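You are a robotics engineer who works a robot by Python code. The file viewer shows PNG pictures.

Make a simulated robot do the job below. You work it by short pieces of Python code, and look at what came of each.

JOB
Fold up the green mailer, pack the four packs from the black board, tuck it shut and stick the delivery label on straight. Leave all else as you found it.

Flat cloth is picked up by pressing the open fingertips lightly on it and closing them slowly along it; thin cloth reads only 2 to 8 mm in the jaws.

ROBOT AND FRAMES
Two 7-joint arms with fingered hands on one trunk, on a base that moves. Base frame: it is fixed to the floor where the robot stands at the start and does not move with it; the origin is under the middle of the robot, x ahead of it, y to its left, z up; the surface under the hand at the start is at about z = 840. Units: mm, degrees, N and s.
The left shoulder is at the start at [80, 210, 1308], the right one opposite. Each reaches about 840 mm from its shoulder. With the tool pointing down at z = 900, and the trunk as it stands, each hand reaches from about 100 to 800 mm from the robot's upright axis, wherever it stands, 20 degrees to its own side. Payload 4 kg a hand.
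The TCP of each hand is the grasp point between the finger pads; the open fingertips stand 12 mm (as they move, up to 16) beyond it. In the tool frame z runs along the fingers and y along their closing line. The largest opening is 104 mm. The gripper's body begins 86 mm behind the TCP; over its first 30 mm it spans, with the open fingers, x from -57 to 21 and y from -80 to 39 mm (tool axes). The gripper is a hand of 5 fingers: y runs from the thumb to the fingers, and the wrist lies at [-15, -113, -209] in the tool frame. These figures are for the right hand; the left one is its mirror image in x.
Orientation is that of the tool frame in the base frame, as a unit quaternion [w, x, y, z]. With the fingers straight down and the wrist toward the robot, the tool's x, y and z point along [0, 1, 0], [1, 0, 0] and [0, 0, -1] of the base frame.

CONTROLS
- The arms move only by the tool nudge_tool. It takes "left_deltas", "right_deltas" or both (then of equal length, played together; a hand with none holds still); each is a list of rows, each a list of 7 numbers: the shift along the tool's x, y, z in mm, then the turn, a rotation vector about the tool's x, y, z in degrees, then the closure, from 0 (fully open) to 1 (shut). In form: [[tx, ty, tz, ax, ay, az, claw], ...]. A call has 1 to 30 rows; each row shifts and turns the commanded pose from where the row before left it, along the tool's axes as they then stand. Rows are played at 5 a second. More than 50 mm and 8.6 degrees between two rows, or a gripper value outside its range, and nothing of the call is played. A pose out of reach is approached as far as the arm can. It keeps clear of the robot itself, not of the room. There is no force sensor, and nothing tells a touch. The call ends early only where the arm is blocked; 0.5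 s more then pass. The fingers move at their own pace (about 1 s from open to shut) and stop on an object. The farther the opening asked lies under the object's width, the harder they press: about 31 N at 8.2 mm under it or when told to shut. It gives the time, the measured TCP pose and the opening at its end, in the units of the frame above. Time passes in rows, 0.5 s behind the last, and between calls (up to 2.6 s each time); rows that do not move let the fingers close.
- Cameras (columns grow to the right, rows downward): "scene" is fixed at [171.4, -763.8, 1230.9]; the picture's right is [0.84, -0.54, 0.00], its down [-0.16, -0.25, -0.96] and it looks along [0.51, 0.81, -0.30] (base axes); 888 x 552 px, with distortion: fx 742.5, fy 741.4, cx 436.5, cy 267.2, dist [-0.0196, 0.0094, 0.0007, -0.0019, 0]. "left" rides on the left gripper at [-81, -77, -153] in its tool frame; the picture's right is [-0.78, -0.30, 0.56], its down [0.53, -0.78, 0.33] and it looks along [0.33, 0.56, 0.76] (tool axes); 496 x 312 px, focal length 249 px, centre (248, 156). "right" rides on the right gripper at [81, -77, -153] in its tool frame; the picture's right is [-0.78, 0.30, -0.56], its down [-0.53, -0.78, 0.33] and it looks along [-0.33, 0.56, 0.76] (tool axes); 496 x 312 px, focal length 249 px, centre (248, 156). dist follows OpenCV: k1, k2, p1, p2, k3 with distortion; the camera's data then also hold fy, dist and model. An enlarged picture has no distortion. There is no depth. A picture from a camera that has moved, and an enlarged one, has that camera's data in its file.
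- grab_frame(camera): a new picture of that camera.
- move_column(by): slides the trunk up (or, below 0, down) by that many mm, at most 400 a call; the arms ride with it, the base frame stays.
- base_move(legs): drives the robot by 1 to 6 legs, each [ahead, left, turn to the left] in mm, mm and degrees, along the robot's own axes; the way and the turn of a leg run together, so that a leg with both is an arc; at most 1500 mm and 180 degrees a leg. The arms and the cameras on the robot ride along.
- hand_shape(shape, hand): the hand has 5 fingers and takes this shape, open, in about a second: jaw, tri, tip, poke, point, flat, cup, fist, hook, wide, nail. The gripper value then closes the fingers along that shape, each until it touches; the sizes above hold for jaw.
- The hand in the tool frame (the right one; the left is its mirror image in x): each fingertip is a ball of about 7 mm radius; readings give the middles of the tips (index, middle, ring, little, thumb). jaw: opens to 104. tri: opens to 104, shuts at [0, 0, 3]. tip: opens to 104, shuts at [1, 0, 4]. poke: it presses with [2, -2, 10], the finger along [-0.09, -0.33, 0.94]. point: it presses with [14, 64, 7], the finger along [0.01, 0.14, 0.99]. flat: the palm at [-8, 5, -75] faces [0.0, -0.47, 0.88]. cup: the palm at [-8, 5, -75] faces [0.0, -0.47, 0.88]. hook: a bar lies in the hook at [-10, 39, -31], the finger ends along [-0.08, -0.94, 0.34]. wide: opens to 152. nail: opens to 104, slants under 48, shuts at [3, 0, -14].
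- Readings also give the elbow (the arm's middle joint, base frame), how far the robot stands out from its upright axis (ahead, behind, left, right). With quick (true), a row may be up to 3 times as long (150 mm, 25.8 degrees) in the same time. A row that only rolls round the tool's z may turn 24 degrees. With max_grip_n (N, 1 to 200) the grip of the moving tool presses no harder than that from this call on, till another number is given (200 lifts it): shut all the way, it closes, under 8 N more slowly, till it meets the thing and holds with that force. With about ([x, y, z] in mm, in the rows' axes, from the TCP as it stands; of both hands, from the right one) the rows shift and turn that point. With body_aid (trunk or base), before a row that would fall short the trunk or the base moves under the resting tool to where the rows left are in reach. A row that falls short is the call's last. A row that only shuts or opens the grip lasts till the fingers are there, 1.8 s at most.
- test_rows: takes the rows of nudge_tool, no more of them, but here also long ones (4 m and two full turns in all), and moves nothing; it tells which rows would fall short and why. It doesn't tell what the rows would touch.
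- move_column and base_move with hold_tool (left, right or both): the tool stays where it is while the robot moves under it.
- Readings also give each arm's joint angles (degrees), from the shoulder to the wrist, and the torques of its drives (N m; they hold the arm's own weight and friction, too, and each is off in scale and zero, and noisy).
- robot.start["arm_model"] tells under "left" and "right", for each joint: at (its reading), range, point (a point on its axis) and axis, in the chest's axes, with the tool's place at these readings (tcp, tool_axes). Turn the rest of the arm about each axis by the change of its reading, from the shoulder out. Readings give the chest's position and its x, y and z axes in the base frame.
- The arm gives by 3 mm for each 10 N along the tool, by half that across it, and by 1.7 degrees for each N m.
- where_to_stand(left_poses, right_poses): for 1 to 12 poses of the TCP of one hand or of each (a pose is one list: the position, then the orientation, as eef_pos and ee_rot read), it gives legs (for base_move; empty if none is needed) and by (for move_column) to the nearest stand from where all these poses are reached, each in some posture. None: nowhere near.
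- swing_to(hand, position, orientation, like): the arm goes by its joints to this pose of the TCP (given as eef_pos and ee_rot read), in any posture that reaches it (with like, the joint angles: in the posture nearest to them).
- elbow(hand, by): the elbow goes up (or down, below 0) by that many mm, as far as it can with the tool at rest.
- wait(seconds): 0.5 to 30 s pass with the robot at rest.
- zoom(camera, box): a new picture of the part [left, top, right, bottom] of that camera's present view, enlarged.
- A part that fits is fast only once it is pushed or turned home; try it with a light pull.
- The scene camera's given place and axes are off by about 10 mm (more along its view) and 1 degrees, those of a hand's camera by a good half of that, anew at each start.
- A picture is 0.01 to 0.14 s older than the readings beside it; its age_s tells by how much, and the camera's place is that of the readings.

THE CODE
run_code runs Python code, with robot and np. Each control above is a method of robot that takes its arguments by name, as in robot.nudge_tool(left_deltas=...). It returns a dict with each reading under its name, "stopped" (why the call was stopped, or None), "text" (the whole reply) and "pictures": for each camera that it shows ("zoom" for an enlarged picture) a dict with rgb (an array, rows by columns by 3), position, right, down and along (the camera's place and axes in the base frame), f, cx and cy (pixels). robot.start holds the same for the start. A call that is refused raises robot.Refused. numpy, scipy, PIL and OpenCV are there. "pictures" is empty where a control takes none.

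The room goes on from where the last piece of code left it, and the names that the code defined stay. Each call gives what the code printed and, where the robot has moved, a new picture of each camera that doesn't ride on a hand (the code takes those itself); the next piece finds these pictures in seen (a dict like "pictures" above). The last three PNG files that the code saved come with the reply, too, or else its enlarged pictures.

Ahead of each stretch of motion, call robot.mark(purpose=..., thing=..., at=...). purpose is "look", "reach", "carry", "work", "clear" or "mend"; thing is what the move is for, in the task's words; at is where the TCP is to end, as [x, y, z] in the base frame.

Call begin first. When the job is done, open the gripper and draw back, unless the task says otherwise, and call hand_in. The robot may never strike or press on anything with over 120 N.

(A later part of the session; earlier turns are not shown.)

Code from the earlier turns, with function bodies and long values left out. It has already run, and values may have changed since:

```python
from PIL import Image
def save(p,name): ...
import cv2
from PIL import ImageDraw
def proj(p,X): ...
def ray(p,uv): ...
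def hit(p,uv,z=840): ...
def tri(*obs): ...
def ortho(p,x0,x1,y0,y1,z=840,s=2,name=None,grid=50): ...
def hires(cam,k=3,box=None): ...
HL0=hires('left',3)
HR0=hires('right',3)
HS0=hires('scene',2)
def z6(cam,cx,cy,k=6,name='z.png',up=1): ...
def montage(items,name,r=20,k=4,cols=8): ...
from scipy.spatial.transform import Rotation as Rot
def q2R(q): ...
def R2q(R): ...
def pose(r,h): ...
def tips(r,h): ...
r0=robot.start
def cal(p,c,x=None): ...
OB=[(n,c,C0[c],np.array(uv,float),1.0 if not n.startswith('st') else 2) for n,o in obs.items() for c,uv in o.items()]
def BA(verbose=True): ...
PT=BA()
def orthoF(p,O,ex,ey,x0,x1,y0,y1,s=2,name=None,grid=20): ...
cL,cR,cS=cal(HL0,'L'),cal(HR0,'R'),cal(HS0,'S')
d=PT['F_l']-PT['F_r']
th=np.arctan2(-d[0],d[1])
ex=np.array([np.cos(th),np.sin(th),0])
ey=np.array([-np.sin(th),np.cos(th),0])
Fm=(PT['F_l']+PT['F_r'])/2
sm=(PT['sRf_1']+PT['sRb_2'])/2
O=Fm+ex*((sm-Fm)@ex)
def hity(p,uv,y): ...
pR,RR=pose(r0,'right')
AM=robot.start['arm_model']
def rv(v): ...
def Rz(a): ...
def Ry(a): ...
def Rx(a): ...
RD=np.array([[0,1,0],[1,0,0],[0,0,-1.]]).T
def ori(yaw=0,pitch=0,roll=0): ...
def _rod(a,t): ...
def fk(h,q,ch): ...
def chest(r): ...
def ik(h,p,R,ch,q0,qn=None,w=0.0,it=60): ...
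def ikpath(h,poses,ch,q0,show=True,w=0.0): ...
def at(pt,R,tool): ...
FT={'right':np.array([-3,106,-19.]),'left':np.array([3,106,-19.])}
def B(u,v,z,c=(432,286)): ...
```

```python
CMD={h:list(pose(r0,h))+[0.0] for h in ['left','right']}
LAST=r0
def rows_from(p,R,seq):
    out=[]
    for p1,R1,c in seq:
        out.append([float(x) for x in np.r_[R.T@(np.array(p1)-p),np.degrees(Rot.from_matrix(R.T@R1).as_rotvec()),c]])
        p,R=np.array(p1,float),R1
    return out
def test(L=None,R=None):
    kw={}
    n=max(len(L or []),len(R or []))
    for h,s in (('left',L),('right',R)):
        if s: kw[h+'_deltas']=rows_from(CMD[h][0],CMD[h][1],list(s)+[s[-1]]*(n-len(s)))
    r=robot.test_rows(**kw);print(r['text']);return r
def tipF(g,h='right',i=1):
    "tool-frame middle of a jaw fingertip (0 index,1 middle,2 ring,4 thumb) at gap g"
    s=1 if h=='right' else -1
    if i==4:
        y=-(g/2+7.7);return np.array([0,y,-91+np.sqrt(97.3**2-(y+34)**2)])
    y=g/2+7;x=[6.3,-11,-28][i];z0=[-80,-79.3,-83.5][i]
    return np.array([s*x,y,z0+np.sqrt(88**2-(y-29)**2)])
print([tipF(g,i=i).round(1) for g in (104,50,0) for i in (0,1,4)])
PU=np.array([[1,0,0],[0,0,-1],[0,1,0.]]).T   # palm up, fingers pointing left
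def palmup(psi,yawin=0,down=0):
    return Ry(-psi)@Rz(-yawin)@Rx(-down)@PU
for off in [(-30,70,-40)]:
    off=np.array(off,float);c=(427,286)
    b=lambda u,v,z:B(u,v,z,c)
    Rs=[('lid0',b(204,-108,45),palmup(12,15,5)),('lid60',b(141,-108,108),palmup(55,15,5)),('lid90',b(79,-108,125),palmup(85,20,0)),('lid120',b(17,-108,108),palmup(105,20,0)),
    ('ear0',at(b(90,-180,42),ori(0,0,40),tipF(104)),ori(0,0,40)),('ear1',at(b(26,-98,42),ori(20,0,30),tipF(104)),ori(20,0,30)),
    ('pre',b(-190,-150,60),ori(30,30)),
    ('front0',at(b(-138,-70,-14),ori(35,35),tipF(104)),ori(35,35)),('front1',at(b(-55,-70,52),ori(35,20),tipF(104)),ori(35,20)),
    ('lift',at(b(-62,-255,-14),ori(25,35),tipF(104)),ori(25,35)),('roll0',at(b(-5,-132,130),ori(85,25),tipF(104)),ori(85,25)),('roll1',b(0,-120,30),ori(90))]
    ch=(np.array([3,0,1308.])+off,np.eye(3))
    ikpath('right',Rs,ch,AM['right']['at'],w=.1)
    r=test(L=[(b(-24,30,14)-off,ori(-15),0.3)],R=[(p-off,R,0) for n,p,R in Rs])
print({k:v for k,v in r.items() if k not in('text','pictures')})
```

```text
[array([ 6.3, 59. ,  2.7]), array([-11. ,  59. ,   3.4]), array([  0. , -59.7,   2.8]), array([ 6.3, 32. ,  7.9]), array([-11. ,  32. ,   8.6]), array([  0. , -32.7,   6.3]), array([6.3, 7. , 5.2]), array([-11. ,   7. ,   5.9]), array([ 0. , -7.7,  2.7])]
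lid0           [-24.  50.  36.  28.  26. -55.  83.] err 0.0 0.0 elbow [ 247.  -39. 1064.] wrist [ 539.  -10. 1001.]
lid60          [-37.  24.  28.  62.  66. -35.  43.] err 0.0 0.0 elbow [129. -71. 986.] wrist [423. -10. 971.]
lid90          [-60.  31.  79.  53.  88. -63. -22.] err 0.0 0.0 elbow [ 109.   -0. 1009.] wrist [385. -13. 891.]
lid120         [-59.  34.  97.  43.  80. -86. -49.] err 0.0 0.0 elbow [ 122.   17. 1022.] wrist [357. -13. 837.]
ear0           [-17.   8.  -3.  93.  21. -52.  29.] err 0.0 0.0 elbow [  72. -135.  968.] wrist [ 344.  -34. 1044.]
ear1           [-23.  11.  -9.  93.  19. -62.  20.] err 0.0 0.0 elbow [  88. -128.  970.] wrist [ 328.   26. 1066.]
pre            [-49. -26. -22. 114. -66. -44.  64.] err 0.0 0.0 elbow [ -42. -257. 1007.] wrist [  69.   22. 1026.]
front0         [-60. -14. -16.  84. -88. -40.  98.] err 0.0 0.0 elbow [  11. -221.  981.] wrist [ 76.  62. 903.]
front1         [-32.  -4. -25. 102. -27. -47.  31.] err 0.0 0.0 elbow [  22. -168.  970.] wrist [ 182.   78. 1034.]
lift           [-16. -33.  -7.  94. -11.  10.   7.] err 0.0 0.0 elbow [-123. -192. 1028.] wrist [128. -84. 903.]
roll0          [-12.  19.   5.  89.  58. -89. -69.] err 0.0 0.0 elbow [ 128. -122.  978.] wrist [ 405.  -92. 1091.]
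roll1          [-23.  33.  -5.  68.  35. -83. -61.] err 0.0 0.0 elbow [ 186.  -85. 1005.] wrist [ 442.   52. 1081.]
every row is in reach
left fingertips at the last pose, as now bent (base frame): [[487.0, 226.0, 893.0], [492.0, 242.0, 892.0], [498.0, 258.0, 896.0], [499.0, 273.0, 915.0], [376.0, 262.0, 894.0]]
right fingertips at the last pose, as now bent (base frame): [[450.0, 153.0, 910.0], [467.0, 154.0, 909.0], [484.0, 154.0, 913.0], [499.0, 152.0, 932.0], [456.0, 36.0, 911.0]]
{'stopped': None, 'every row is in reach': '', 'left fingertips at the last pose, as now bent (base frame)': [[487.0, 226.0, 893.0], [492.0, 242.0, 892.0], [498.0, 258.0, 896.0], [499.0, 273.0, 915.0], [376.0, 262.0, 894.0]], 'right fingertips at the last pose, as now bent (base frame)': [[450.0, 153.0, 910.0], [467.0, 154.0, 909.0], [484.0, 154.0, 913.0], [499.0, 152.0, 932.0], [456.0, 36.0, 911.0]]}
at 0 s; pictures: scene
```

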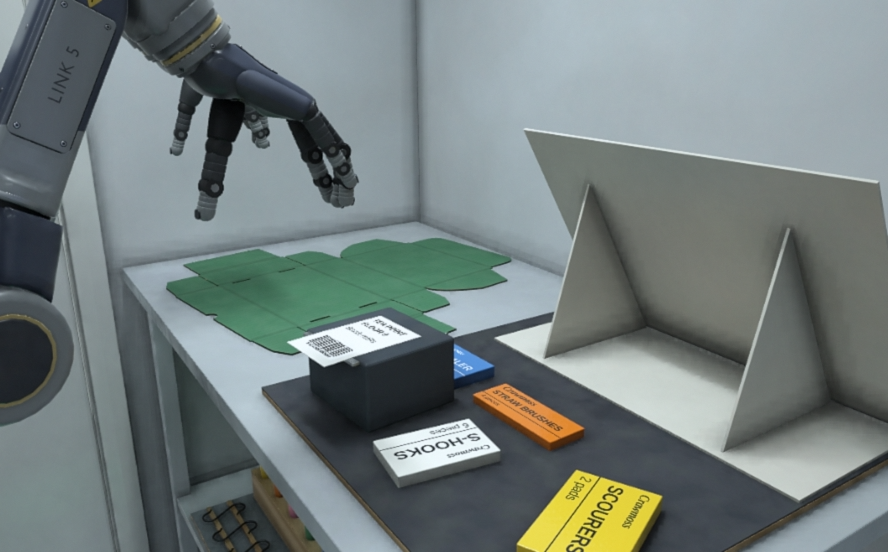

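```python
def mir(P_): return [(u,-v) for u,v in P_][::-1]
earF=[(-82,-120),(-82,-190),(-86,-194.5),(-133.5,-194.5),(-146.5,-170),(-149.7,-120)]
earB=[(-u,v) for u,v in earF][::-1]
outer=[(-80.5,-123),(80.5,-123),(80.5,-197),(-80.5,-197)]
strip=[(-76.5,-197),(76.5,-197),(76.5,-203),(-76.5,-203)]
inner=[(-76.5,-203),(76.5,-203),(73,-273.6),(56,-273.6),(55,-277),(27,-277),(26,-273.6),(-26,-273.6),(-27,-277),(-55,-277),(-56,-273.6),(-73,-273.6)]
wing=[(154.5,-112),(299.5,-112),(277.5,-176),(220,-176),(190,-160),(170,-144),(160,-131)]
# name: (parent, hinge point, hinge axis, polygon)
PAN={'base':(None,None,None,[(-79,-123),(79,-123),(79,123),(-79,123)]),
'F':('base',(-79,0),(0,1),[(-79,-120.5),(-79,120.5),(-152,120.5),(-152,11),(-141,0),(-152,-11),(-152,-120.5)]),
'B':('base',(79,0),(0,-1),[(79,-120.5),(79,120.5),(152,120.5),(152,-120.5)]),
'FR':('F',(0,-120),(-1,0),earF),'FL':('F',(0,120),(1,0),mir(earF)),
'BR':('B',(0,-120),(-1,0),earB),'BL':('B',(0,120),(1,0),mir(earB)),
'Ro':('base',(0,-123),(-1,0),outer),'Rs':('Ro',(0,-197),(-1,0),strip),'Ri':('Rs',(0,-203),(-1,0),inner),
'Lo':('base',(0,123),(1,0),mir(outer)),'Ls':('Lo',(0,197),(1,0),mir(strip)),'Li':('Ls',(0,203),(1,0),mir(inner)),
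'lid':('B',(152,0),(0,-1),[(152,-112.5),(152,112.5),(307,112.5),(307,-112.5)]),
'WR':('lid',(0,-112),(-1,0),wing),'WL':('lid',(0,112),(1,0),mir(wing)),
'T':('lid',(307,0),(0,-1),[(307,-107),(307,107),(354,107),(368,101),(374,87),(374,-87),(368,-101),(354,-107)])}
EDGE=382.
def frames(st):
    R=Rz(st['yaw']);t=np.array([st['x'],st['y'],st.get('z',841.5)])
    if st.get('saw',0):
        Q=Ry(-st['saw']);c=np.array([EDGE,0,840]);R=Q@R;t=c+Q@(t-c)
    T={'base':(R,t)}
    for n,(par,hp,ax,poly) in PAN.items():
        if par:
            Rp,tp=T[par];Q=rv(np.array([ax[0],ax[1],0.])*st.get(n,0));c=np.array([hp[0],hp[1],0.])
            T[n]=(Rp@Q,tp+Rp@(c-Q@c))
    return T
def PP(st,n,u,v,w=0):
    R,t=frames(st)[n];return R@np.array([u,v,w],float)+t
def Bx(st,u,v,z): return PP(st,'base',u,v,z)
def overlay(p,st,name=None,up=1,extra=None,col=(255,255,0),w=0):
    I=Image.fromarray(p['rgb'])
    if up!=1: I=I.resize((int(I.width*up),int(I.height*up)),Image.LANCZOS)
    d=ImageDraw.Draw(I)
    if st:
      T=frames(st)
      for n,(_,_,_,poly) in PAN.items():
        X=np.c_[np.array(poly,float),np.full(len(poly),w)]@T[n][0].T+T[n][1]
        ok=((X-p['position'])@p['along'])>20
        uv=(proj(p,X)+.5)*up-.5
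        for i in range(len(X)):
            if ok[i] and ok[i-1]: d.line([tuple(uv[i-1]),tuple(uv[i])],fill=col)
    for X in (extra if extra is not None else []):
        z=(X[:3]-p['position'])@p['along']
        if z>10:
            uv=(proj(p,X[:3])+.5)*up-.5;r=(X[3] if len(X)>3 else 1.5)*p['f']/z*up
            d.ellipse([uv[0]-r,uv[1]-r,uv[0]+r,uv[1]+r],outline=(255,0,0))
    if name:I.save(name)
    return I
def handS(h,g):
    S=[];N=[]
    def seg(n,a,b,ra,rb,k):
        for s in np.linspace(0,1,k): S.append(np.r_[np.array(a)*(1-s)+np.array(b)*s,ra*(1-s)+rb*s]);N.append(n+('_tip' if s==1 and n in('idx','mid','ring','lit','th') else ''))
    for n,i,m in [('idx',0,(7,29,-80)),('mid',1,(-10,30,-80)),('ring',2,(-28,28,-83))]: seg(n,m,tipF(g,i=i),10,7.3,12)
    yl=10+46.5*g/104;seg('lit',(-47,21,-86),(-43,yl,-86+np.sqrt(75**2-(yl-21)**2)),10,7.3,10)
    t=tipF(g,i=4);a=np.array([0,-34,-91]);seg('thb',a,a+(t-a)*.4,16,12,4);seg('th',a+(t-a)*.45,t,10,7.5,9)
    for x in (-44,-25,-6,8): seg('palm',(x,15,-90),(max(min(x,0),-35),-42,-116),13,22,5)
    seg('wrist',(-15,-68,-146),(-15,-113,-209),42,52,4)
    seg('cam',(40,-77,-153),(81,-77,-153),20,24,2)
    S=np.array(S)
    if h=='left':S[:,0]*=-1
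    return S,N
def handW(h,p,R,g):
    S,N=handS(h,g);return np.c_[S[:,:3]@R.T+p,S[:,3]],N
def pdist(X,poly):
    P_=np.array(poly,float);Q=np.roll(P_,-1,0);D=Q-P_
    t=np.clip(((X[:,None,:2]-P_)*D).sum(-1)/(D*D).sum(-1),0,1)
    d=np.linalg.norm(X[:,None,:2]-(P_+t[...,None]*D),axis=-1).min(1)
    y=X[:,None,1];c=((P_[:,1]>y)!=(Q[:,1]>y))&(X[:,None,0]<P_[:,0]+D[:,0]*(y-P_[:,1])/np.where(D[:,1]==0,1e-9,D[:,1]))
    d=np.where(c.sum(1)%2==1,0,d)
    return np.hypot(d,np.maximum(np.abs(X[:,2])-1.5,0))
def bdist(X,lo,hi): return np.linalg.norm(np.maximum(np.maximum(np.array(lo)-X,X-np.array(hi)),0),axis=1)
OBS={'table':((382,-520,800),(980,594,840)),'board':((419,-470,840),(960,-8,848.5)),'disp':((462,-168,840),(578,-40,926)),'label':((429,-151,920),(470,-70,926)),'wall':((-1000,600,0),(2000,700,3000)),'stand':((745,-470,840),(980,-44,1115)),'standfoot':((714,-470,840),(980,-44,853))}
def clear(S,N,st,lim=12,skip=()):
    out=[]
    if st:
        T=frames(st)
        for n,(_,_,_,poly) in PAN.items():
            if n in skip: continue
            d=pdist((S[:,:3]-T[n][1])@T[n][0],poly)-S[:,3];i=d.argmin()
            if d[i]<lim: out.append(f'{n}:{N[i]} {d[i]:.0f}')
    for n,(lo,hi) in OBS.items():
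        d=bdist(S[:,:3],lo,hi)-S[:,3];i=d.argmin()
        if d[i]<lim*(1 if N[i][:3] in('idx','mid','rin','lit','th_','th') else 2.5): out.append(f'{n}:{N[i]} {d[i]:.0f}')
    return out
def armS(pts):
    S=[np.r_[pts[3]*(1-s)+pts[5]*s,58-8*s] for s in np.linspace(0,1,7)]+[np.r_[pts[1]*(1-s)+pts[3]*s,58] for s in (.4,.7)]
    return np.array(S),['fore']*7+['upper']*2
def check(h,items,ch=None,q0=None,other=None,w=.1,lim=12):
    "items: (name,p,R,gap,state)"
    ch=ch or chest(LAST);q0=LAST[h+'_joint angles'] if q0 is None else q0
    o=ikpath(h,[(n,p,R) for n,p,R,g,s in items],ch,q0,show=False,w=w)
    for (n,p,R,g,s),(q,pts) in zip(items,o):
        S,N=handW(h,np.array(p),R,g);A,AN=armS(pts);S=np.r_[S,A];N=N+AN
        e=np.linalg.norm(fk(h,q,ch)[0]-p);txt=''
        if other is not None:
            d=np.linalg.norm(S[:,None,:3]-other[0][None,:,:3],axis=-1)-S[:,None,3]-other[0][None,:,3];i,j=np.unravel_index(d.argmin(),d.shape);txt=f'other {N[i]}-{other[1][j]} {d.min():.0f}'
        print(f'{n:8s}',q.round(0).astype(int),f'e{e:.0f}' if e>1 else '','el',pts[3].round(0).astype(int),'wr',pts[5].round(0).astype(int),clear(S,N,s,lim),txt)
    return o
ST=dict(x=O[0]+0.7*ex[0],y=O[1]+0.7*ex[1],yaw=np.degrees(th))
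overlay(cS,ST,'a.png',extra=np.r_[handW('right',*pose(r0,'right'),104)[0]],w=1.5)
ch=(np.array([-57,70,1278.]),np.eye(3))
S1=dict(x=427,y=286,yaw=0)
RL=ori(-20);pL=at(Bx(S1,-70,45,9),RL,tipF(76,'left',4))
o=check('left',[('press',at(Bx(ST,-70,45,9),Rz(9)@RL,tipF(76,'left',4)),Rz(9)@RL,76,ST),('drag',pL,RL,76,S1)],ch)
a_,b_=handW('left',pL,RL,76);c_,d_=armS(o[-1][1]);oth=(np.r_[a_,c_],b_+d_)
def lidpose(st,r,depth,inpl,tilt,drot=0):
    Rl,tl=frames(st)['lid'];return Rl@np.array([79+r,-depth,0])+tl, Rl@Ry(-drot)@Rz(-inpl)@Rx(-tilt)@PU
it=[]
s=dict(S1,saw=14);p,R=lidpose(s,135,108,22,8);it.append(('in',p+[0,0,18],R,90,s))
for a,inpl,r,dr in [(25,20,130,0),(50,5,128,-5),(75,-15,128,-8),(95,-25,128,-10),(120,-30,128,-15)]:
    s=dict(S1,B=a);p,R=lidpose(s,r,110,inpl,0,dr);it.append((f'B{a}',p,R,20,s))
o=check('right',it,ch,other=oth)
print(clear(a_,b_,dict(S1,B=120)))
```

```text
press    [ 10  31  -1  65  14 -62 -22]  el [ 157  303 1012] wr [ 450  347 1065] ['base:mid_tip -1', 'F:th_tip 4', 'table:mid_tip 2'] 
drag     [ 16   5   2  98  22 -74 -39]  el [ 25 280 978] wr [ 299  368 1065] ['base:mid_tip -1', 'F:th_tip 4', 'table:mid_tip 2'] 
in       [-26  52  35  30  21 -50  92]  el [ 221  -30 1083] wr [ 516    6 1039] ['BR:lit -9', 'WR:idx -1'] other lit_tip-idx_tip 185
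B25      [-22  51  44  18  42 -43  53]  el [ 221  -43 1077] wr [498 -15 963] ['B:lit 11', 'BR:palm -15', 'lid:idx_tip 8', 'WR:idx 9', 'table:lit -4', 'disp:wrist -8', 'label:wrist 20'] other lit_tip-idx_tip 175
B50      [-27  44  39  38  46 -53  39]  el [ 189  -40 1051] wr [485 -31 996] ['B:lit 9', 'BR:lit 7', 'lid:ring_tip 6', 'WR:lit 6', 'disp:wrist 19', 'label:wrist 30'] other lit_tip-idx 171
B75      [-28  34  25  60  45 -57  31]  el [ 152  -60 1020] wr [ 450  -30 1046] ['lid:ring_tip 4', 'WR:ring_tip 4'] other th_tip-idx 140
B95      [-25  22  10  76  45 -47  25]  el [104 -97 993] wr [ 388  -20 1053] ['lid:ring_tip 5', 'WR:ring_tip 3'] other th_tip-idx 116
B120     [-19   7  -6  86  53 -26   5]  el [  37 -137  978] wr [ 309  -13 1011] ['lid:mid_tip 4', 'WR:ring_tip 1'] other th_tip-idx 101
['base:mid_tip -1', 'F:th_tip 4', 'lid:lit -1', 'table:mid_tip 2']
at 0 s; pictures: a.png
```

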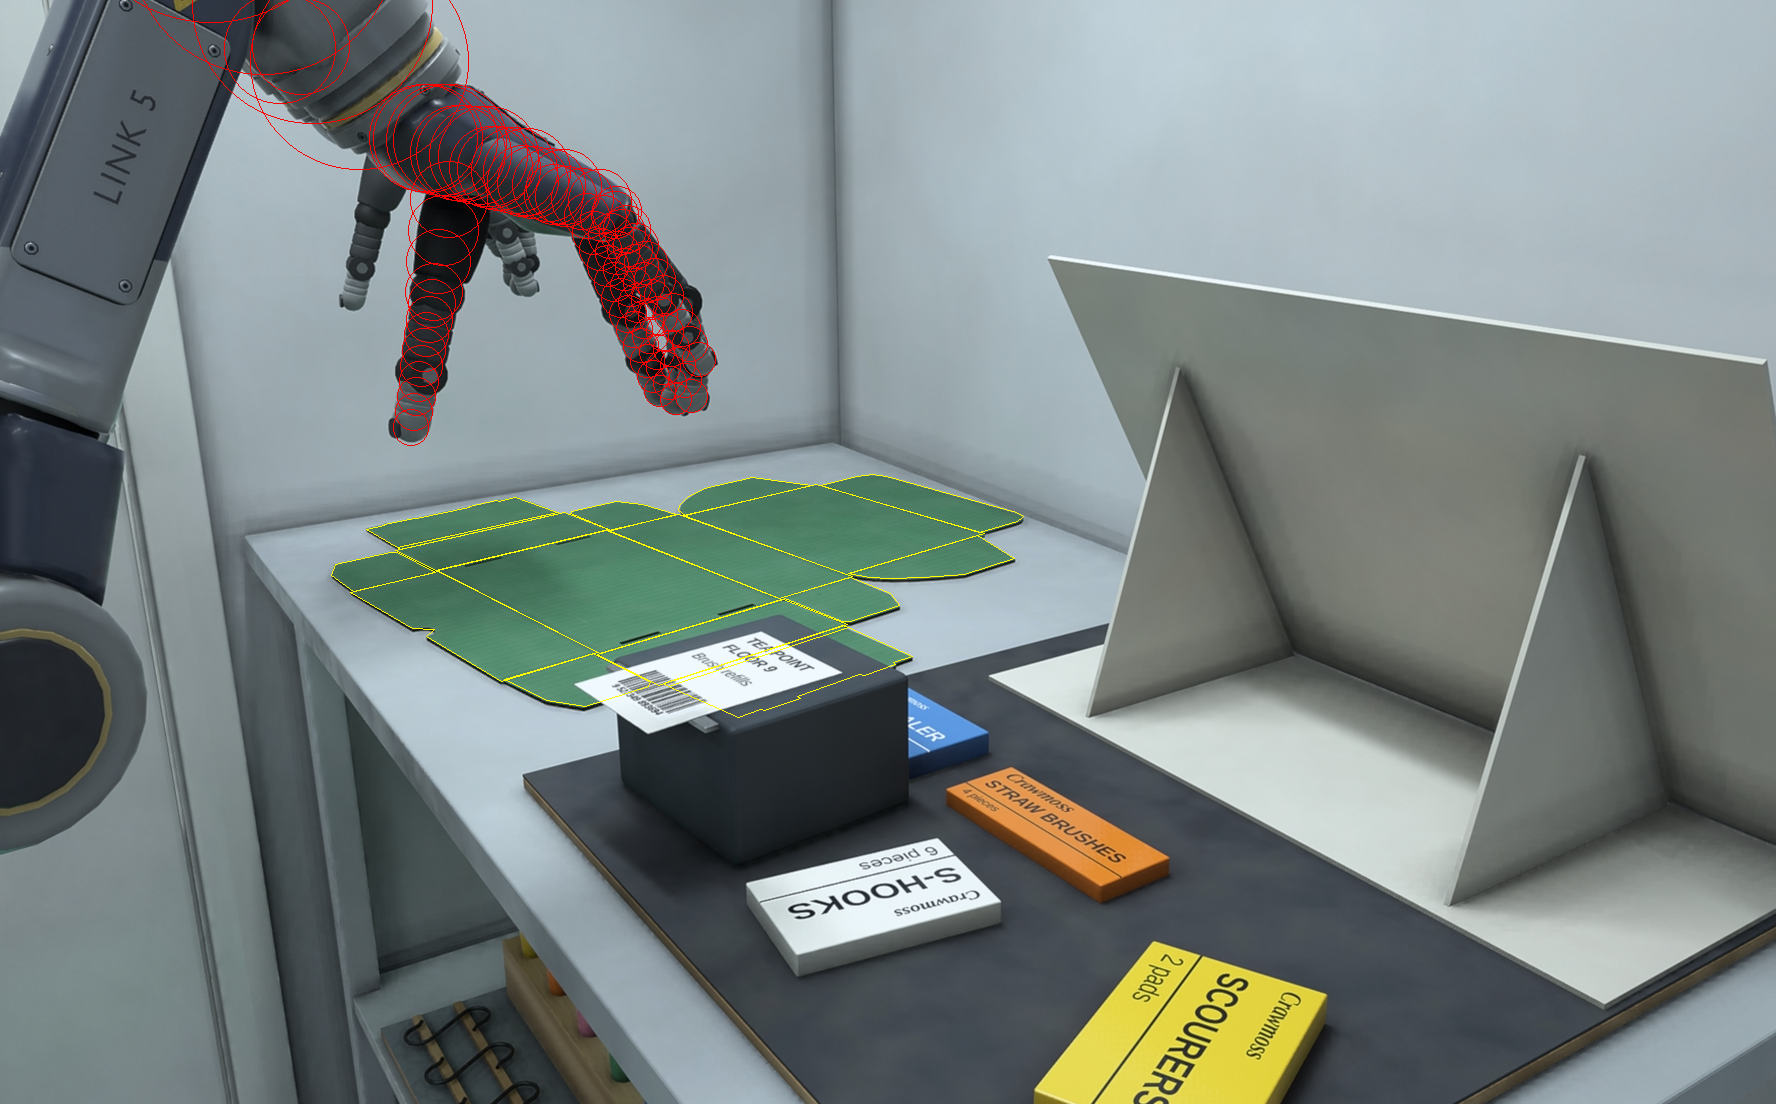

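```python
from scipy.interpolate import PchipInterpolator
from scipy.spatial.transform import RotationSpline
def sync(h,r=None):
    r=r or LAST;CMD[h][0],CMD[h][1]=pose(r,h)
def gapc(g): return float(np.clip(1-g/104,0,1))
def path(h,wps,v=35,a=7.5,ease=True,start=None,n=None):
    "smooth rows through waypoints (p,R,claw[,speed]); returns list of (p,R,claw)"
    s0=start or CMD[h]
    P_=np.array([s0[0]]+[w[0] for w in wps],float);Rs=[s0[1]]+[w[1] for w in wps];C=np.array([s0[2]]+[w[2] for w in wps],float)
    dt=[max(np.linalg.norm(P_[i+1]-P_[i])/(wps[i][3] if len(wps[i])>3 else v),np.degrees(Rot.from_matrix(Rs[i].T@Rs[i+1]).magnitude())/a,abs(C[i+1]-C[i])/0.18,0.05) for i in range(len(wps))]
    T=np.r_[0,np.cumsum(dt)]
    fp=PchipInterpolator(T,P_);fc=PchipInterpolator(T,C)
    Q=Rot.from_matrix(np.array(Rs)).as_quat()
    for i in range(1,len(Q)):
        if Q[i]@Q[i-1]<0:Q[i]*=-1
    fq=PchipInterpolator(T,Q)
    N=n or int(np.ceil(T[-1]))+(2 if ease and T[-1]>3 else 0)
    while True:
        wgt=np.ones(N)
        if ease and N>4: wgt[0]=wgt[-1]=.35;wgt[1]=wgt[-2]=.75
        t=np.cumsum(wgt)/wgt.sum()*T[-1]
        seq=[(fp(x),Rot.from_quat(fq(x)).as_matrix(),float(np.clip(fc(x),0,1))) for x in t]
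        rw=np.array(rows_from(s0[0],s0[1],seq))
        if np.linalg.norm(rw[:,:3],axis=1).max()<49 and np.linalg.norm(rw[:,3:6],axis=1).max()<8.5: return seq
        N+=1
def hold(h,n): return [(CMD[h][0],CMD[h][1],CMD[h][2])]*n
def status(r=None,hs=('left','right')):
    r=r or LAST
    for h in hs:
        p,R=pose(r,h)
        print(h,'pos',p,'err',(p-CMD[h][0]).round(1),'rot err',np.degrees(Rot.from_matrix(R@CMD[h][1].T).as_rotvec()).round(1),'gap',r[h+'_finger_gap'],'q',r[h+'_joint angles'],'el',r[h+'_elbow'])
        print('   tips',r[h+'_fingertips'],'tq',r[h+'_joint torques'])
def play(L=None,R=None,show=True,**kw):
    global LAST
    n=max(len(L or []),len(R or []));S={}
    for h,s in (('left',L),('right',R)):
        if s: S[h]=list(s)+[s[-1]]*(n-len(s))
    k=int(np.ceil(n/30));m=int(np.ceil(n/k))
    for i in range(0,n,m):
        a={h+'_deltas':rows_from(CMD[h][0],CMD[h][1],s[i:i+m]) for h,s in S.items()}
        r=robot.nudge_tool(**a,**kw);LAST=r
        for h,s in S.items(): CMD[h]=list(s[i:i+m][-1])
        first=r['text'].split('clock')[0].strip()
        if r['stopped'] or 'short' in r['text']:
            print('STOPPED',r['stopped'],r['text']);break
    if show:
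        print('rows',n,'t',r['clock'],'chest',r['chest position'],first[:300]);status(r,list(S))
    return r
def mark(purpose,thing,at_): robot.mark(purpose=purpose,thing=thing,at=[float(round(x,1)) for x in at_])
RL0=Rz(ST['yaw'])@ori(-15,1);pL0=at(Bx(ST,-69,45,9),RL0,tipF(76,'left',4))
mark('reach','green mailer',pL0+[0,0,14])
r=robot.base_move(legs=[[-50,70,0]]);print(r['text'])
r=robot.move_column(by=-30);LAST=r;print(r['text'])
sync('left');sync('right')
r=play(L=path('left',[(pL0+[-15,0,70],RL0,gapc(76)),(pL0+[0,0,14],RL0,gapc(76),20)]))
print(r['text'])
```

```text
clock: 1.7
left_eef_pos: [431.2, 339.0, 1082.9]
left_ee_rot: [0.0, 0.707, 0.707, -0.001]
left_finger_gap: 103.7
left_shape: jaw
left_fingertips: [[-6.6, 57.7, 2.8], [10.9, 59.8, 4.0], [28.0, 60.4, 0.2], [43.0, 56.5, -19.2], [-0.3, -59.3, 2.5]]
left_joint angles: [13.6, 30.2, 0.9, 113.7, 8.7, -107.7, -9.1]
left_joint torques: [-1.33, 8.39, -0.15, 4.42, 0.03, 0.91, 0.09]
left_elbow: [160.5, 308.8, 1038.4]
right_eef_pos: [358.8, -51.9, 1080.6]
right_ee_rot: [0.001, 0.707, 0.707, -0.002]
right_finger_gap: 103.5
right_shape: jaw
right_fingertips: [[6.9, 58.2, 2.9], [-11.0, 58.5, 4.8], [-28.5, 59.0, 0.2], [-43.2, 57.4, -18.9], [-0.2, -59.8, 2.0]]
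right_joint angles: [-12.9, 21.7, -6.5, 128.0, -10.2, -114.1, 12.4]
right_joint torques: [1.37, 7.33, 0.15, 2.92, -0.09, 0.87, -0.1]
right_elbow: [121.8, -121.2, 1020.2]
trunk travel left (down, up): [-683.0, 157.0]
robot x, y, heading: [-49.2, 70.6, -0.0]
stands out: [556.0, 270.0, 332.0, 286.0]
chest position: [-47.6, 71.8, 1309.0]
chest axes: [[1.0, 0.0, -0.0016], [0.0, 1.0, -0.0011], [0.0016, 0.0011, 1.0]]
clock: 2.7
left_eef_pos: [430.6, 338.8, 1053.0]
left_ee_rot: [0.0, 0.707, 0.707, -0.001]
left_finger_gap: 103.7
left_shape: jaw
left_fingertips: [[-6.6, 57.7, 2.8], [10.9, 59.8, 4.0], [28.0, 60.4, 0.2], [43.0, 56.5, -19.2], [-0.3, -59.3, 2.5]]
left_joint angles: [13.7, 30.1, 0.9, 113.8, 8.7, -107.6, -9.2]
left_joint torques: [-0.95, 7.55, 0.25, 4.5, 0.02, 0.92, 0.03]
left_elbow: [162.5, 310.7, 1006.2]
right_eef_pos: [359.7, -52.0, 1052.0]
right_ee_rot: [0.001, 0.707, 0.707, -0.001]
right_finger_gap: 103.5
right_shape: jaw
right_fingertips: [[6.9, 58.2, 2.9], [-11.0, 58.5, 4.8], [-28.5, 59.0, 0.2], [-43.2, 57.4, -18.9], [-0.2, -59.8, 2.0]]
right_joint angles: [-12.9, 21.8, -6.5, 128.1, -10.3, -114.1, 12.5]
right_joint torques: [0.98, 6.45, -0.15, 3.09, -0.18, 0.88, -0.03]
right_elbow: [119.0, -122.7, 996.0]
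trunk travel left (down, up): [-653.0, 187.0]
robot x, y, heading: [-49.0, 70.3, -0.0]
stands out: [556.0, 270.0, 331.0, 287.0]
chest position: [-47.8, 69.4, 1278.2]
chest axes: [[1.0, -0.0002, -0.0019], [0.0002, 1.0, -0.0005], [0.0019, 0.0005, 1.0]]
rows 10 t 5.2 chest [-47.3, 69.2, 1278.2] 
left pos [558.1 313.4 870.6] err [-1.6 -1.1 -0.3] rot err [-0.2  0.3  0.3] gap 75.9 q [9.2, 28.3, -1.5, 72.3, 9.9, -63.7, -14.7] el [151.7, 300.6, 1007.5]
   tips [[-5.5, 44.7, 4.0], [10.5, 45.1, 3.3], [26.6, 47.3, 0.0], [42.9, 46.6, -14.0], [-0.6, -46.3, 2.7]] tq [-0.58, 10.63, 0.22, 6.96, 0.09, 0.9, 0.06]
clock: 5.2
left_eef_pos: [558.1, 313.4, 870.6]
left_ee_rot: [0.006, 0.741, 0.672, 0.003]
left_finger_gap: 75.9
left_shape: jaw
left_fingertips: [[-5.5, 44.7, 4.0], [10.5, 45.1, 3.3], [26.6, 47.3, 0.0], [42.9, 46.6, -14.0], [-0.6, -46.3, 2.7]]
left_joint angles: [9.2, 28.3, -1.5, 72.3, 9.9, -63.7, -14.7]
left_joint torques: [-0.58, 10.63, 0.22, 6.96, 0.09, 0.9, 0.06]
left_elbow: [151.7, 300.6, 1007.5]
right_eef_pos: [360.0, -52.9, 1050.2]
right_ee_rot: [0.001, 0.707, 0.707, -0.001]
right_finger_gap: 103.5
right_shape: jaw
right_fingertips: [[6.9, 58.2, 2.9], [-11.0, 58.5, 4.8], [-28.5, 59.0, 0.2], [-43.2, 57.4, -18.9], [-0.2, -59.8, 2.0]]
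right_joint angles: [-12.9, 21.6, -6.5, 128.1, -10.3, -114.1, 12.5]
right_joint torques: [0.86, 6.93, -0.08, 3.05, -0.16, 0.81, -0.05]
right_elbow: [123.1, -120.5, 992.3]
left joints allow a turn about the tool's z of: [80.0, -120.0]
trunk travel left (down, up): [-653.0, 187.0]
robot x, y, heading: [-49.0, 70.3, -0.0]
stands out: [681.0, 270.0, 313.0, 287.0]
chest position: [-47.3, 69.2, 1278.2]
chest axes: [[1.0, -0.0002, -0.0023], [0.0002, 1.0, -0.0003], [0.0023, 0.0003, 1.0]]
at 5 s; pictures: scene
```

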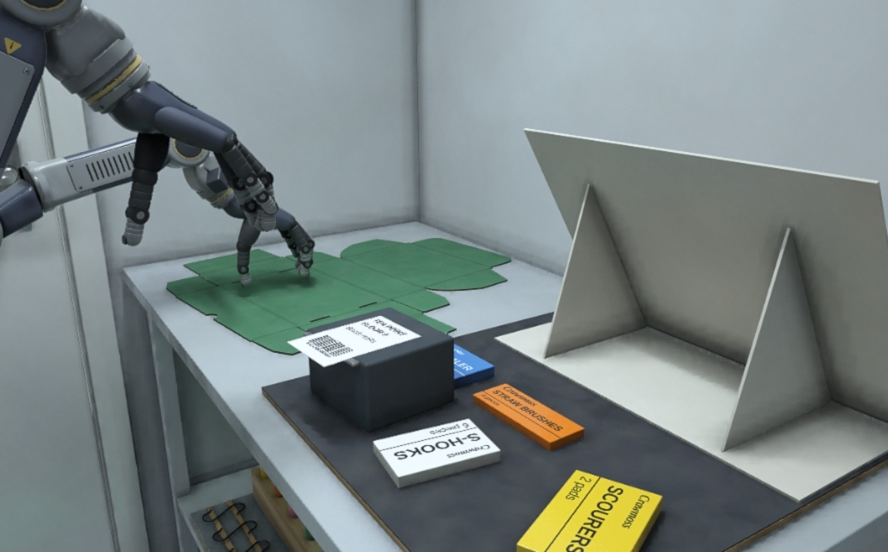

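```python
def tipF(g,h='right',i=1):
    s=1 if h=='right' else -1
    if i==4: return np.array([0,-(g/2+7.9),2.7])
    return np.array([s*[6,-11,-27.5][i],g/2+[7,7,8][i],[3.5,4,0][i]])
def handS(h,g):
    S=[];N=[]
    def seg(n,a,b,ra,rb,k,tip=False):
        for s in np.linspace(0,1,k): S.append(np.r_[np.array(a)*(1-s)+np.array(b)*s,ra*(1-s)+rb*s]);N.append(n+('_tip' if s==1 and tip else ''))
    def fin(n,m,t,L):
        m=np.array(m,float);d=t-m;l=np.linalg.norm(d);b=np.sqrt(max((L/2)**2-(l/2)**2,0));k=(m+t)/2+b*np.array([0,d[2],-d[1]])/l
        seg(n,m,k,10,9,6);seg(n,k,t,9,7.2,7,True)
    for n,i,m in [('idx',0,(7,27,-80)),('mid',1,(-10,28,-81)),('ring',2,(-28,26,-83))]: fin(n,m,tipF(g,i=i),90)
    fin('lit',(-47,21,-84),np.array([-42.5,min(10+50*g/104,57),-12-7*max(0,(g-65)/39)]),75)
    t=tipF(g,i=4);a=np.array([0,-34,-91]);seg('thb',a,a+(t-a)*.4,16,12,4);seg('th',a+(t-a)*.45,t,10,7.5,9,True)
    for x in (-44,-25,-6,8): seg('palm',(x,15,-90),(max(min(x,0),-35),-42,-116),13,22,5)
    seg('wrist',(-15,-72,-150),(-15,-113,-209),42,50,4)
    seg('cam',(40,-77,-153),(81,-77,-153),20,24,2)
    S=np.array(S)
    if h=='left':S[:,0]*=-1
    return S,N
HL1=hires('left',3);HR1=hires('right',3)
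c1,c2=cal(HL1,'L'),cal(HR1,'R')
overlay(c1,ST,'a.png',w=1.5,extra=np.c_[tips(LAST,'left'),np.full(5,7)]);overlay(c2,ST,'b.png',w=1.5)
items=[]
for n,X in PT.items():
    for k,c in (('L',c1),('R',c2)):
        uv=proj(c,X)
        if (X-c['position'])@c['along']>0 and 15<uv[0]<1470 and 15<uv[1]<920: items.append((n+k,c,uv))
montage(items,'c.png',cols=9)
```

```text
at 5 s; pictures: a.png, b.png, c.png
```

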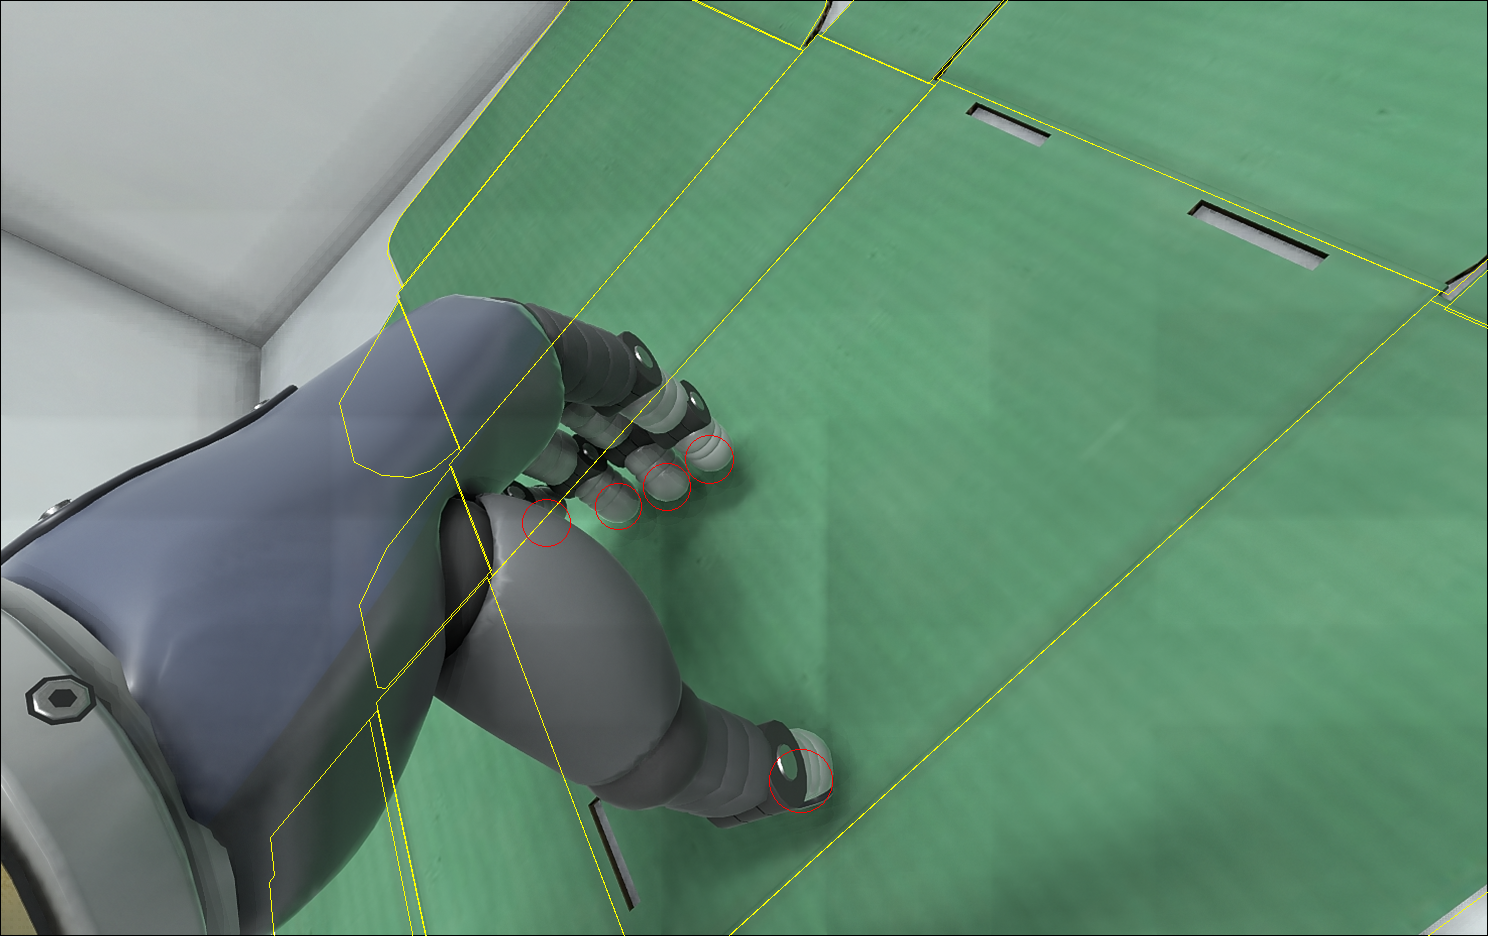

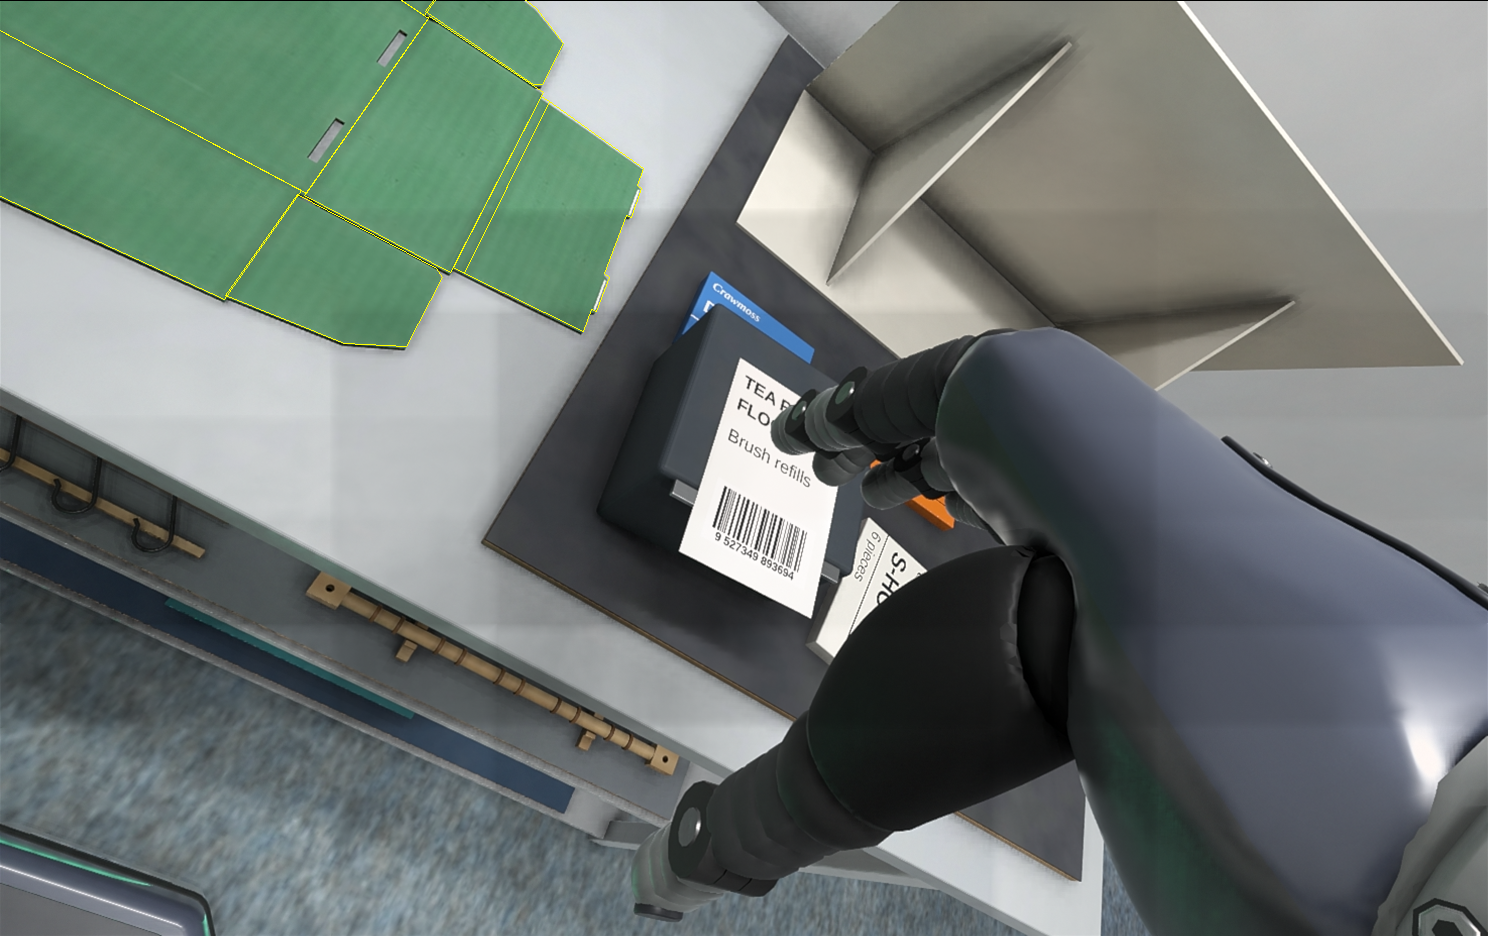

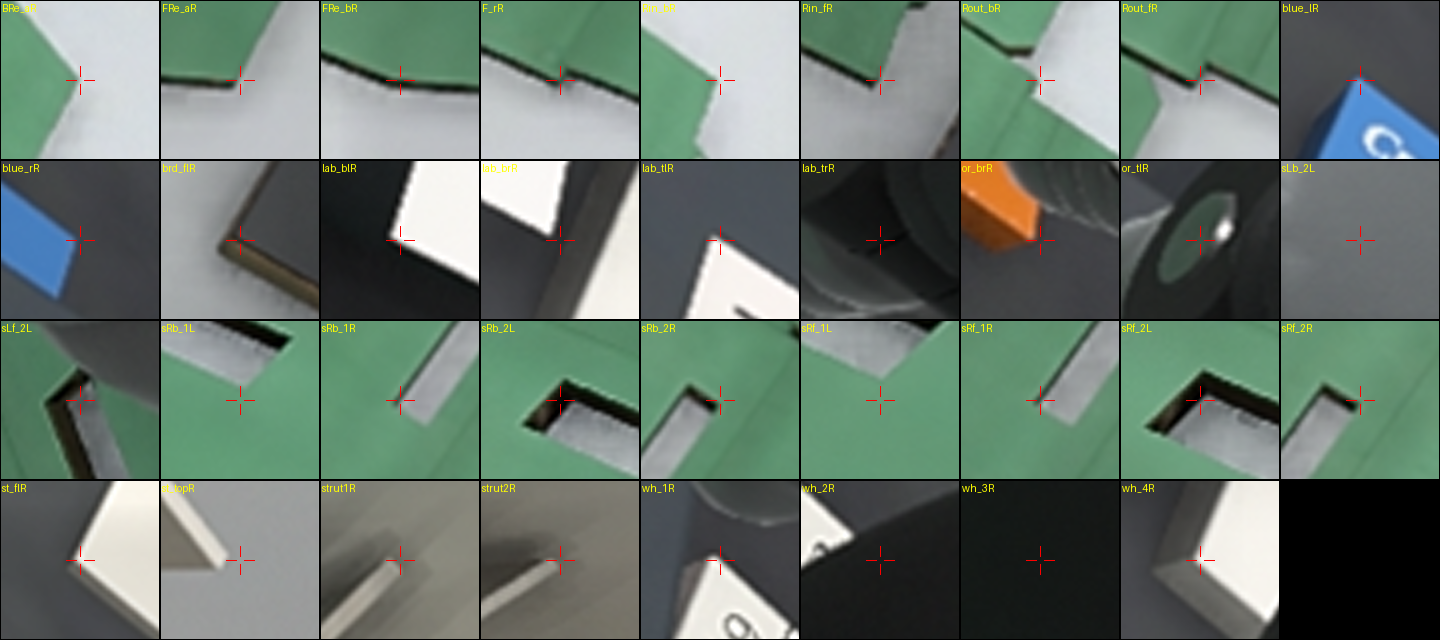

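```python
for n,dv in [('sLf_2',(1,-7.5)),('sRb_1',(0.7,-3.7)),('sRb_2',(1,-5.2)),('sRf_1',(0,-5.7)),('sRf_2',(0.7,-7.2))]:
    OB.append((n,'L',HL1,proj(c1,PT[n])+dv,2.5))
for n,dv in [('BRe_a',(-.7,0)),('FRe_a',(-1,0.3)),('Rin_b',(-1.5,0)),('Rin_f',(-1,0)),('blue_l',(-.5,-.7)),('blue_r',(-1,-1)),('lab_bl',(-2.5,-1.2)),('lab_br',(-2,-1)),('lab_tl',(-2,-1.3)),('or_br',(-2,0)),('sRb_2',(-.7,0)),('sRf_2',(-.7,0)),('st_top',(-3.5,1)),('wh_1',(-1,-1)),('wh_4',(-1,0))]:
    OB.append((n,'R',HR1,proj(c2,PT[n])+dv,1.5))
PT=BA(False)
print({n:PT[n].round(1) for n in ['F_l','F_r','sRf_1','sRb_2','lab_bl','brd_fl']})
pp=CMD['left'][0].copy();pp[2]=850.3;pp[0]+=0.5
mark('reach','green mailer',pp)
r=play(L=path('left',[(pp+[0,0,6],RL0,gapc(76),8),(pp,RL0,gapc(76),3)],ease=False))
print(tips(r,'left').round(1))
```

```text
cal {'L': array([-0.08,  5.23, -4.54,  0.92,  0.53,  0.  ]), 'R': array([-4.43, -2.64, -1.74, -0.  ,  0.1 , -0.09]), 'S': array([ 3.53,  4.66, 16.71, -0.1 , -0.05,  0.61])} zbase 842.7 rms 0.48
{'F_l': array([422.8, 380.3, 841.6]), 'F_r': array([460.3, 142.6, 840.8]), 'sRf_1': array([551.9, 162.7, 842.8]), 'sRb_2': array([667.2, 176.4, 842.8]), 'lab_bl': array([430.6, -74.2, 923.3]), 'brd_fl': array([420.8,  -9. , 847. ])}
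rows 4 t 6.3 chest [-47.0, 69.9, 1278.2] 
left pos [562.  312.5 854.2] err [ 1.8 -2.   3.9] rot err [-0.2  0.3  0.4] gap 75.8 q [9.2, 28.1, -1.5, 69.2, 10.1, -60.5, -15.2] el [151.7, 300.6, 1007.5]
   tips [[-5.5, 44.7, 4.0], [10.5, 45.1, 3.3], [26.6, 47.3, 0.0], [42.9, 46.6, -14.0], [-0.7, -47.6, 3.8]] tq [-0.49, 5.94, 0.17, 4.25, -0.21, 0.31, -0.09]
[[606.  302.7 850.8]
 [607.9 318.6 851.4]
 [611.6 334.4 854.7]
 [612.3 350.8 868.6]
 [514.6 316.4 849.8]]
at 6 s; pictures: scene
```

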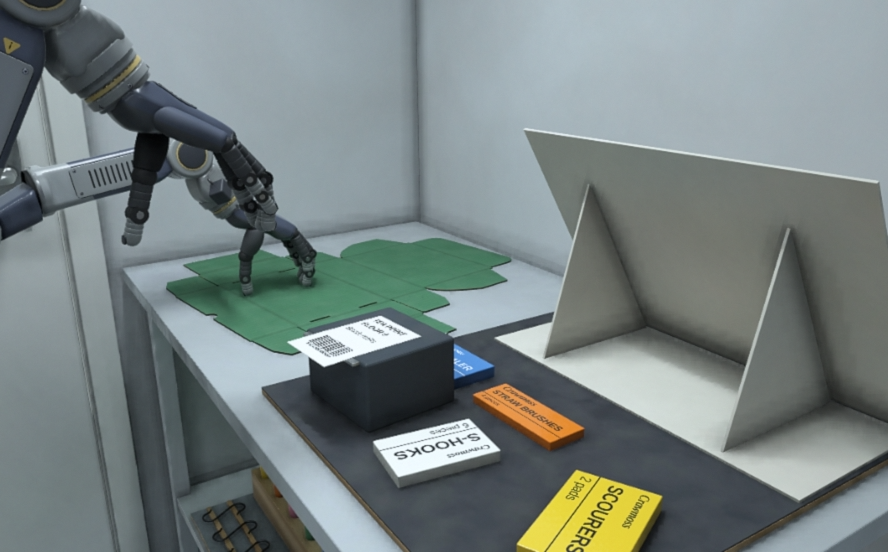

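```python
cL,cR,cS=cal(HL0,'L'),cal(HR0,'R'),cal(HS0,'S');c2=cal(HR1,'R')
for c,uvs in [(cL,[(1488,778),(1200,880),(1060,930)]),(c2,[(0,385),(400,590),(700,745)]),(cS,[(245,536),(400,715)])]:
    print([hit(c,uv,840).round(1)[:2] for uv in uvs])
d=PT['F_l']-PT['F_r'];th=np.arctan2(-d[0],d[1]);Fm=(PT['F_l']+PT['F_r'])/2
ST=dict(x=Fm[0]+152*np.cos(th),y=Fm[1]+152*np.sin(th),yaw=np.degrees(th));print(ST)
EDGE=383.
S1=dict(x=EDGE+45,y=286,yaw=0)
def ride(h,s0,s1,cm=None):
    p,R,c=cm or CMD[h];R0,t0=frames(s0)['base'];R1,t1=frames(s1)['base'];Q=R1@R0.T
    return (t1+Q@(p-t0),Q@R,c)
w=ride('left',ST,S1)
mark('work','green mailer',w[0])
r=play(L=path('left',[w],v=20))
print(tips(r,'left').round(1))
def shots(cams=('left','right'),k=2,st=None,extra=None):
    out={}
    for c in cams:
        p=cal(hires(c,k) if k>1 else robot.grab_frame(camera=c)['pictures'][c],c[0].upper());out[c]=p
        overlay(p,st,c+'.png',extra=extra,up=1 if k>1 else 2)
    return out
V=shots(('left','right'),2,S1)
```

```text
[array([382.2, 124.4]), array([383.8, 231.5]), array([384.6, 294.2])]
[array([382.3, 173.8]), array([383. ,  11.3]), array([ 383.1, -159.7])]
[array([384.1, 589.6]), array([389.8, 129. ])]
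{'x': np.float64(591.661009030811), 'y': np.float64(285.09689381062265), 'yaw': np.float64(8.960601937899503)}
rows 10 t 8.8 chest [-47.0, 70.0, 1278.1] 
left pos [404.3 318.8 853.1] err [ 2.8 -1.2  2.8] rot err [-0.  -0.7  0.2] gap 74.9 q [16.2, 0.5, 1.6, 101.3, 21.0, -68.9, -34.2] el [14.1, 275.3, 978.8]
   tips [[-5.5, 44.7, 4.0], [11.9, 47.4, 4.2], [26.6, 47.3, 0.0], [42.9, 46.6, -14.0], [-0.3, -46.3, 2.7]] tq [-0.31, 1.55, 0.52, 5.04, -0.21, -0.41, -0.01]
[[446.3 302.2 850.4]
 [453.3 318.3 850.3]
 [456.8 332.6 854.6]
 [459.8 348.6 868.6]
 [359.5 330.2 849. ]]
at 9 s; pictures: scene, left.png, right.png
```

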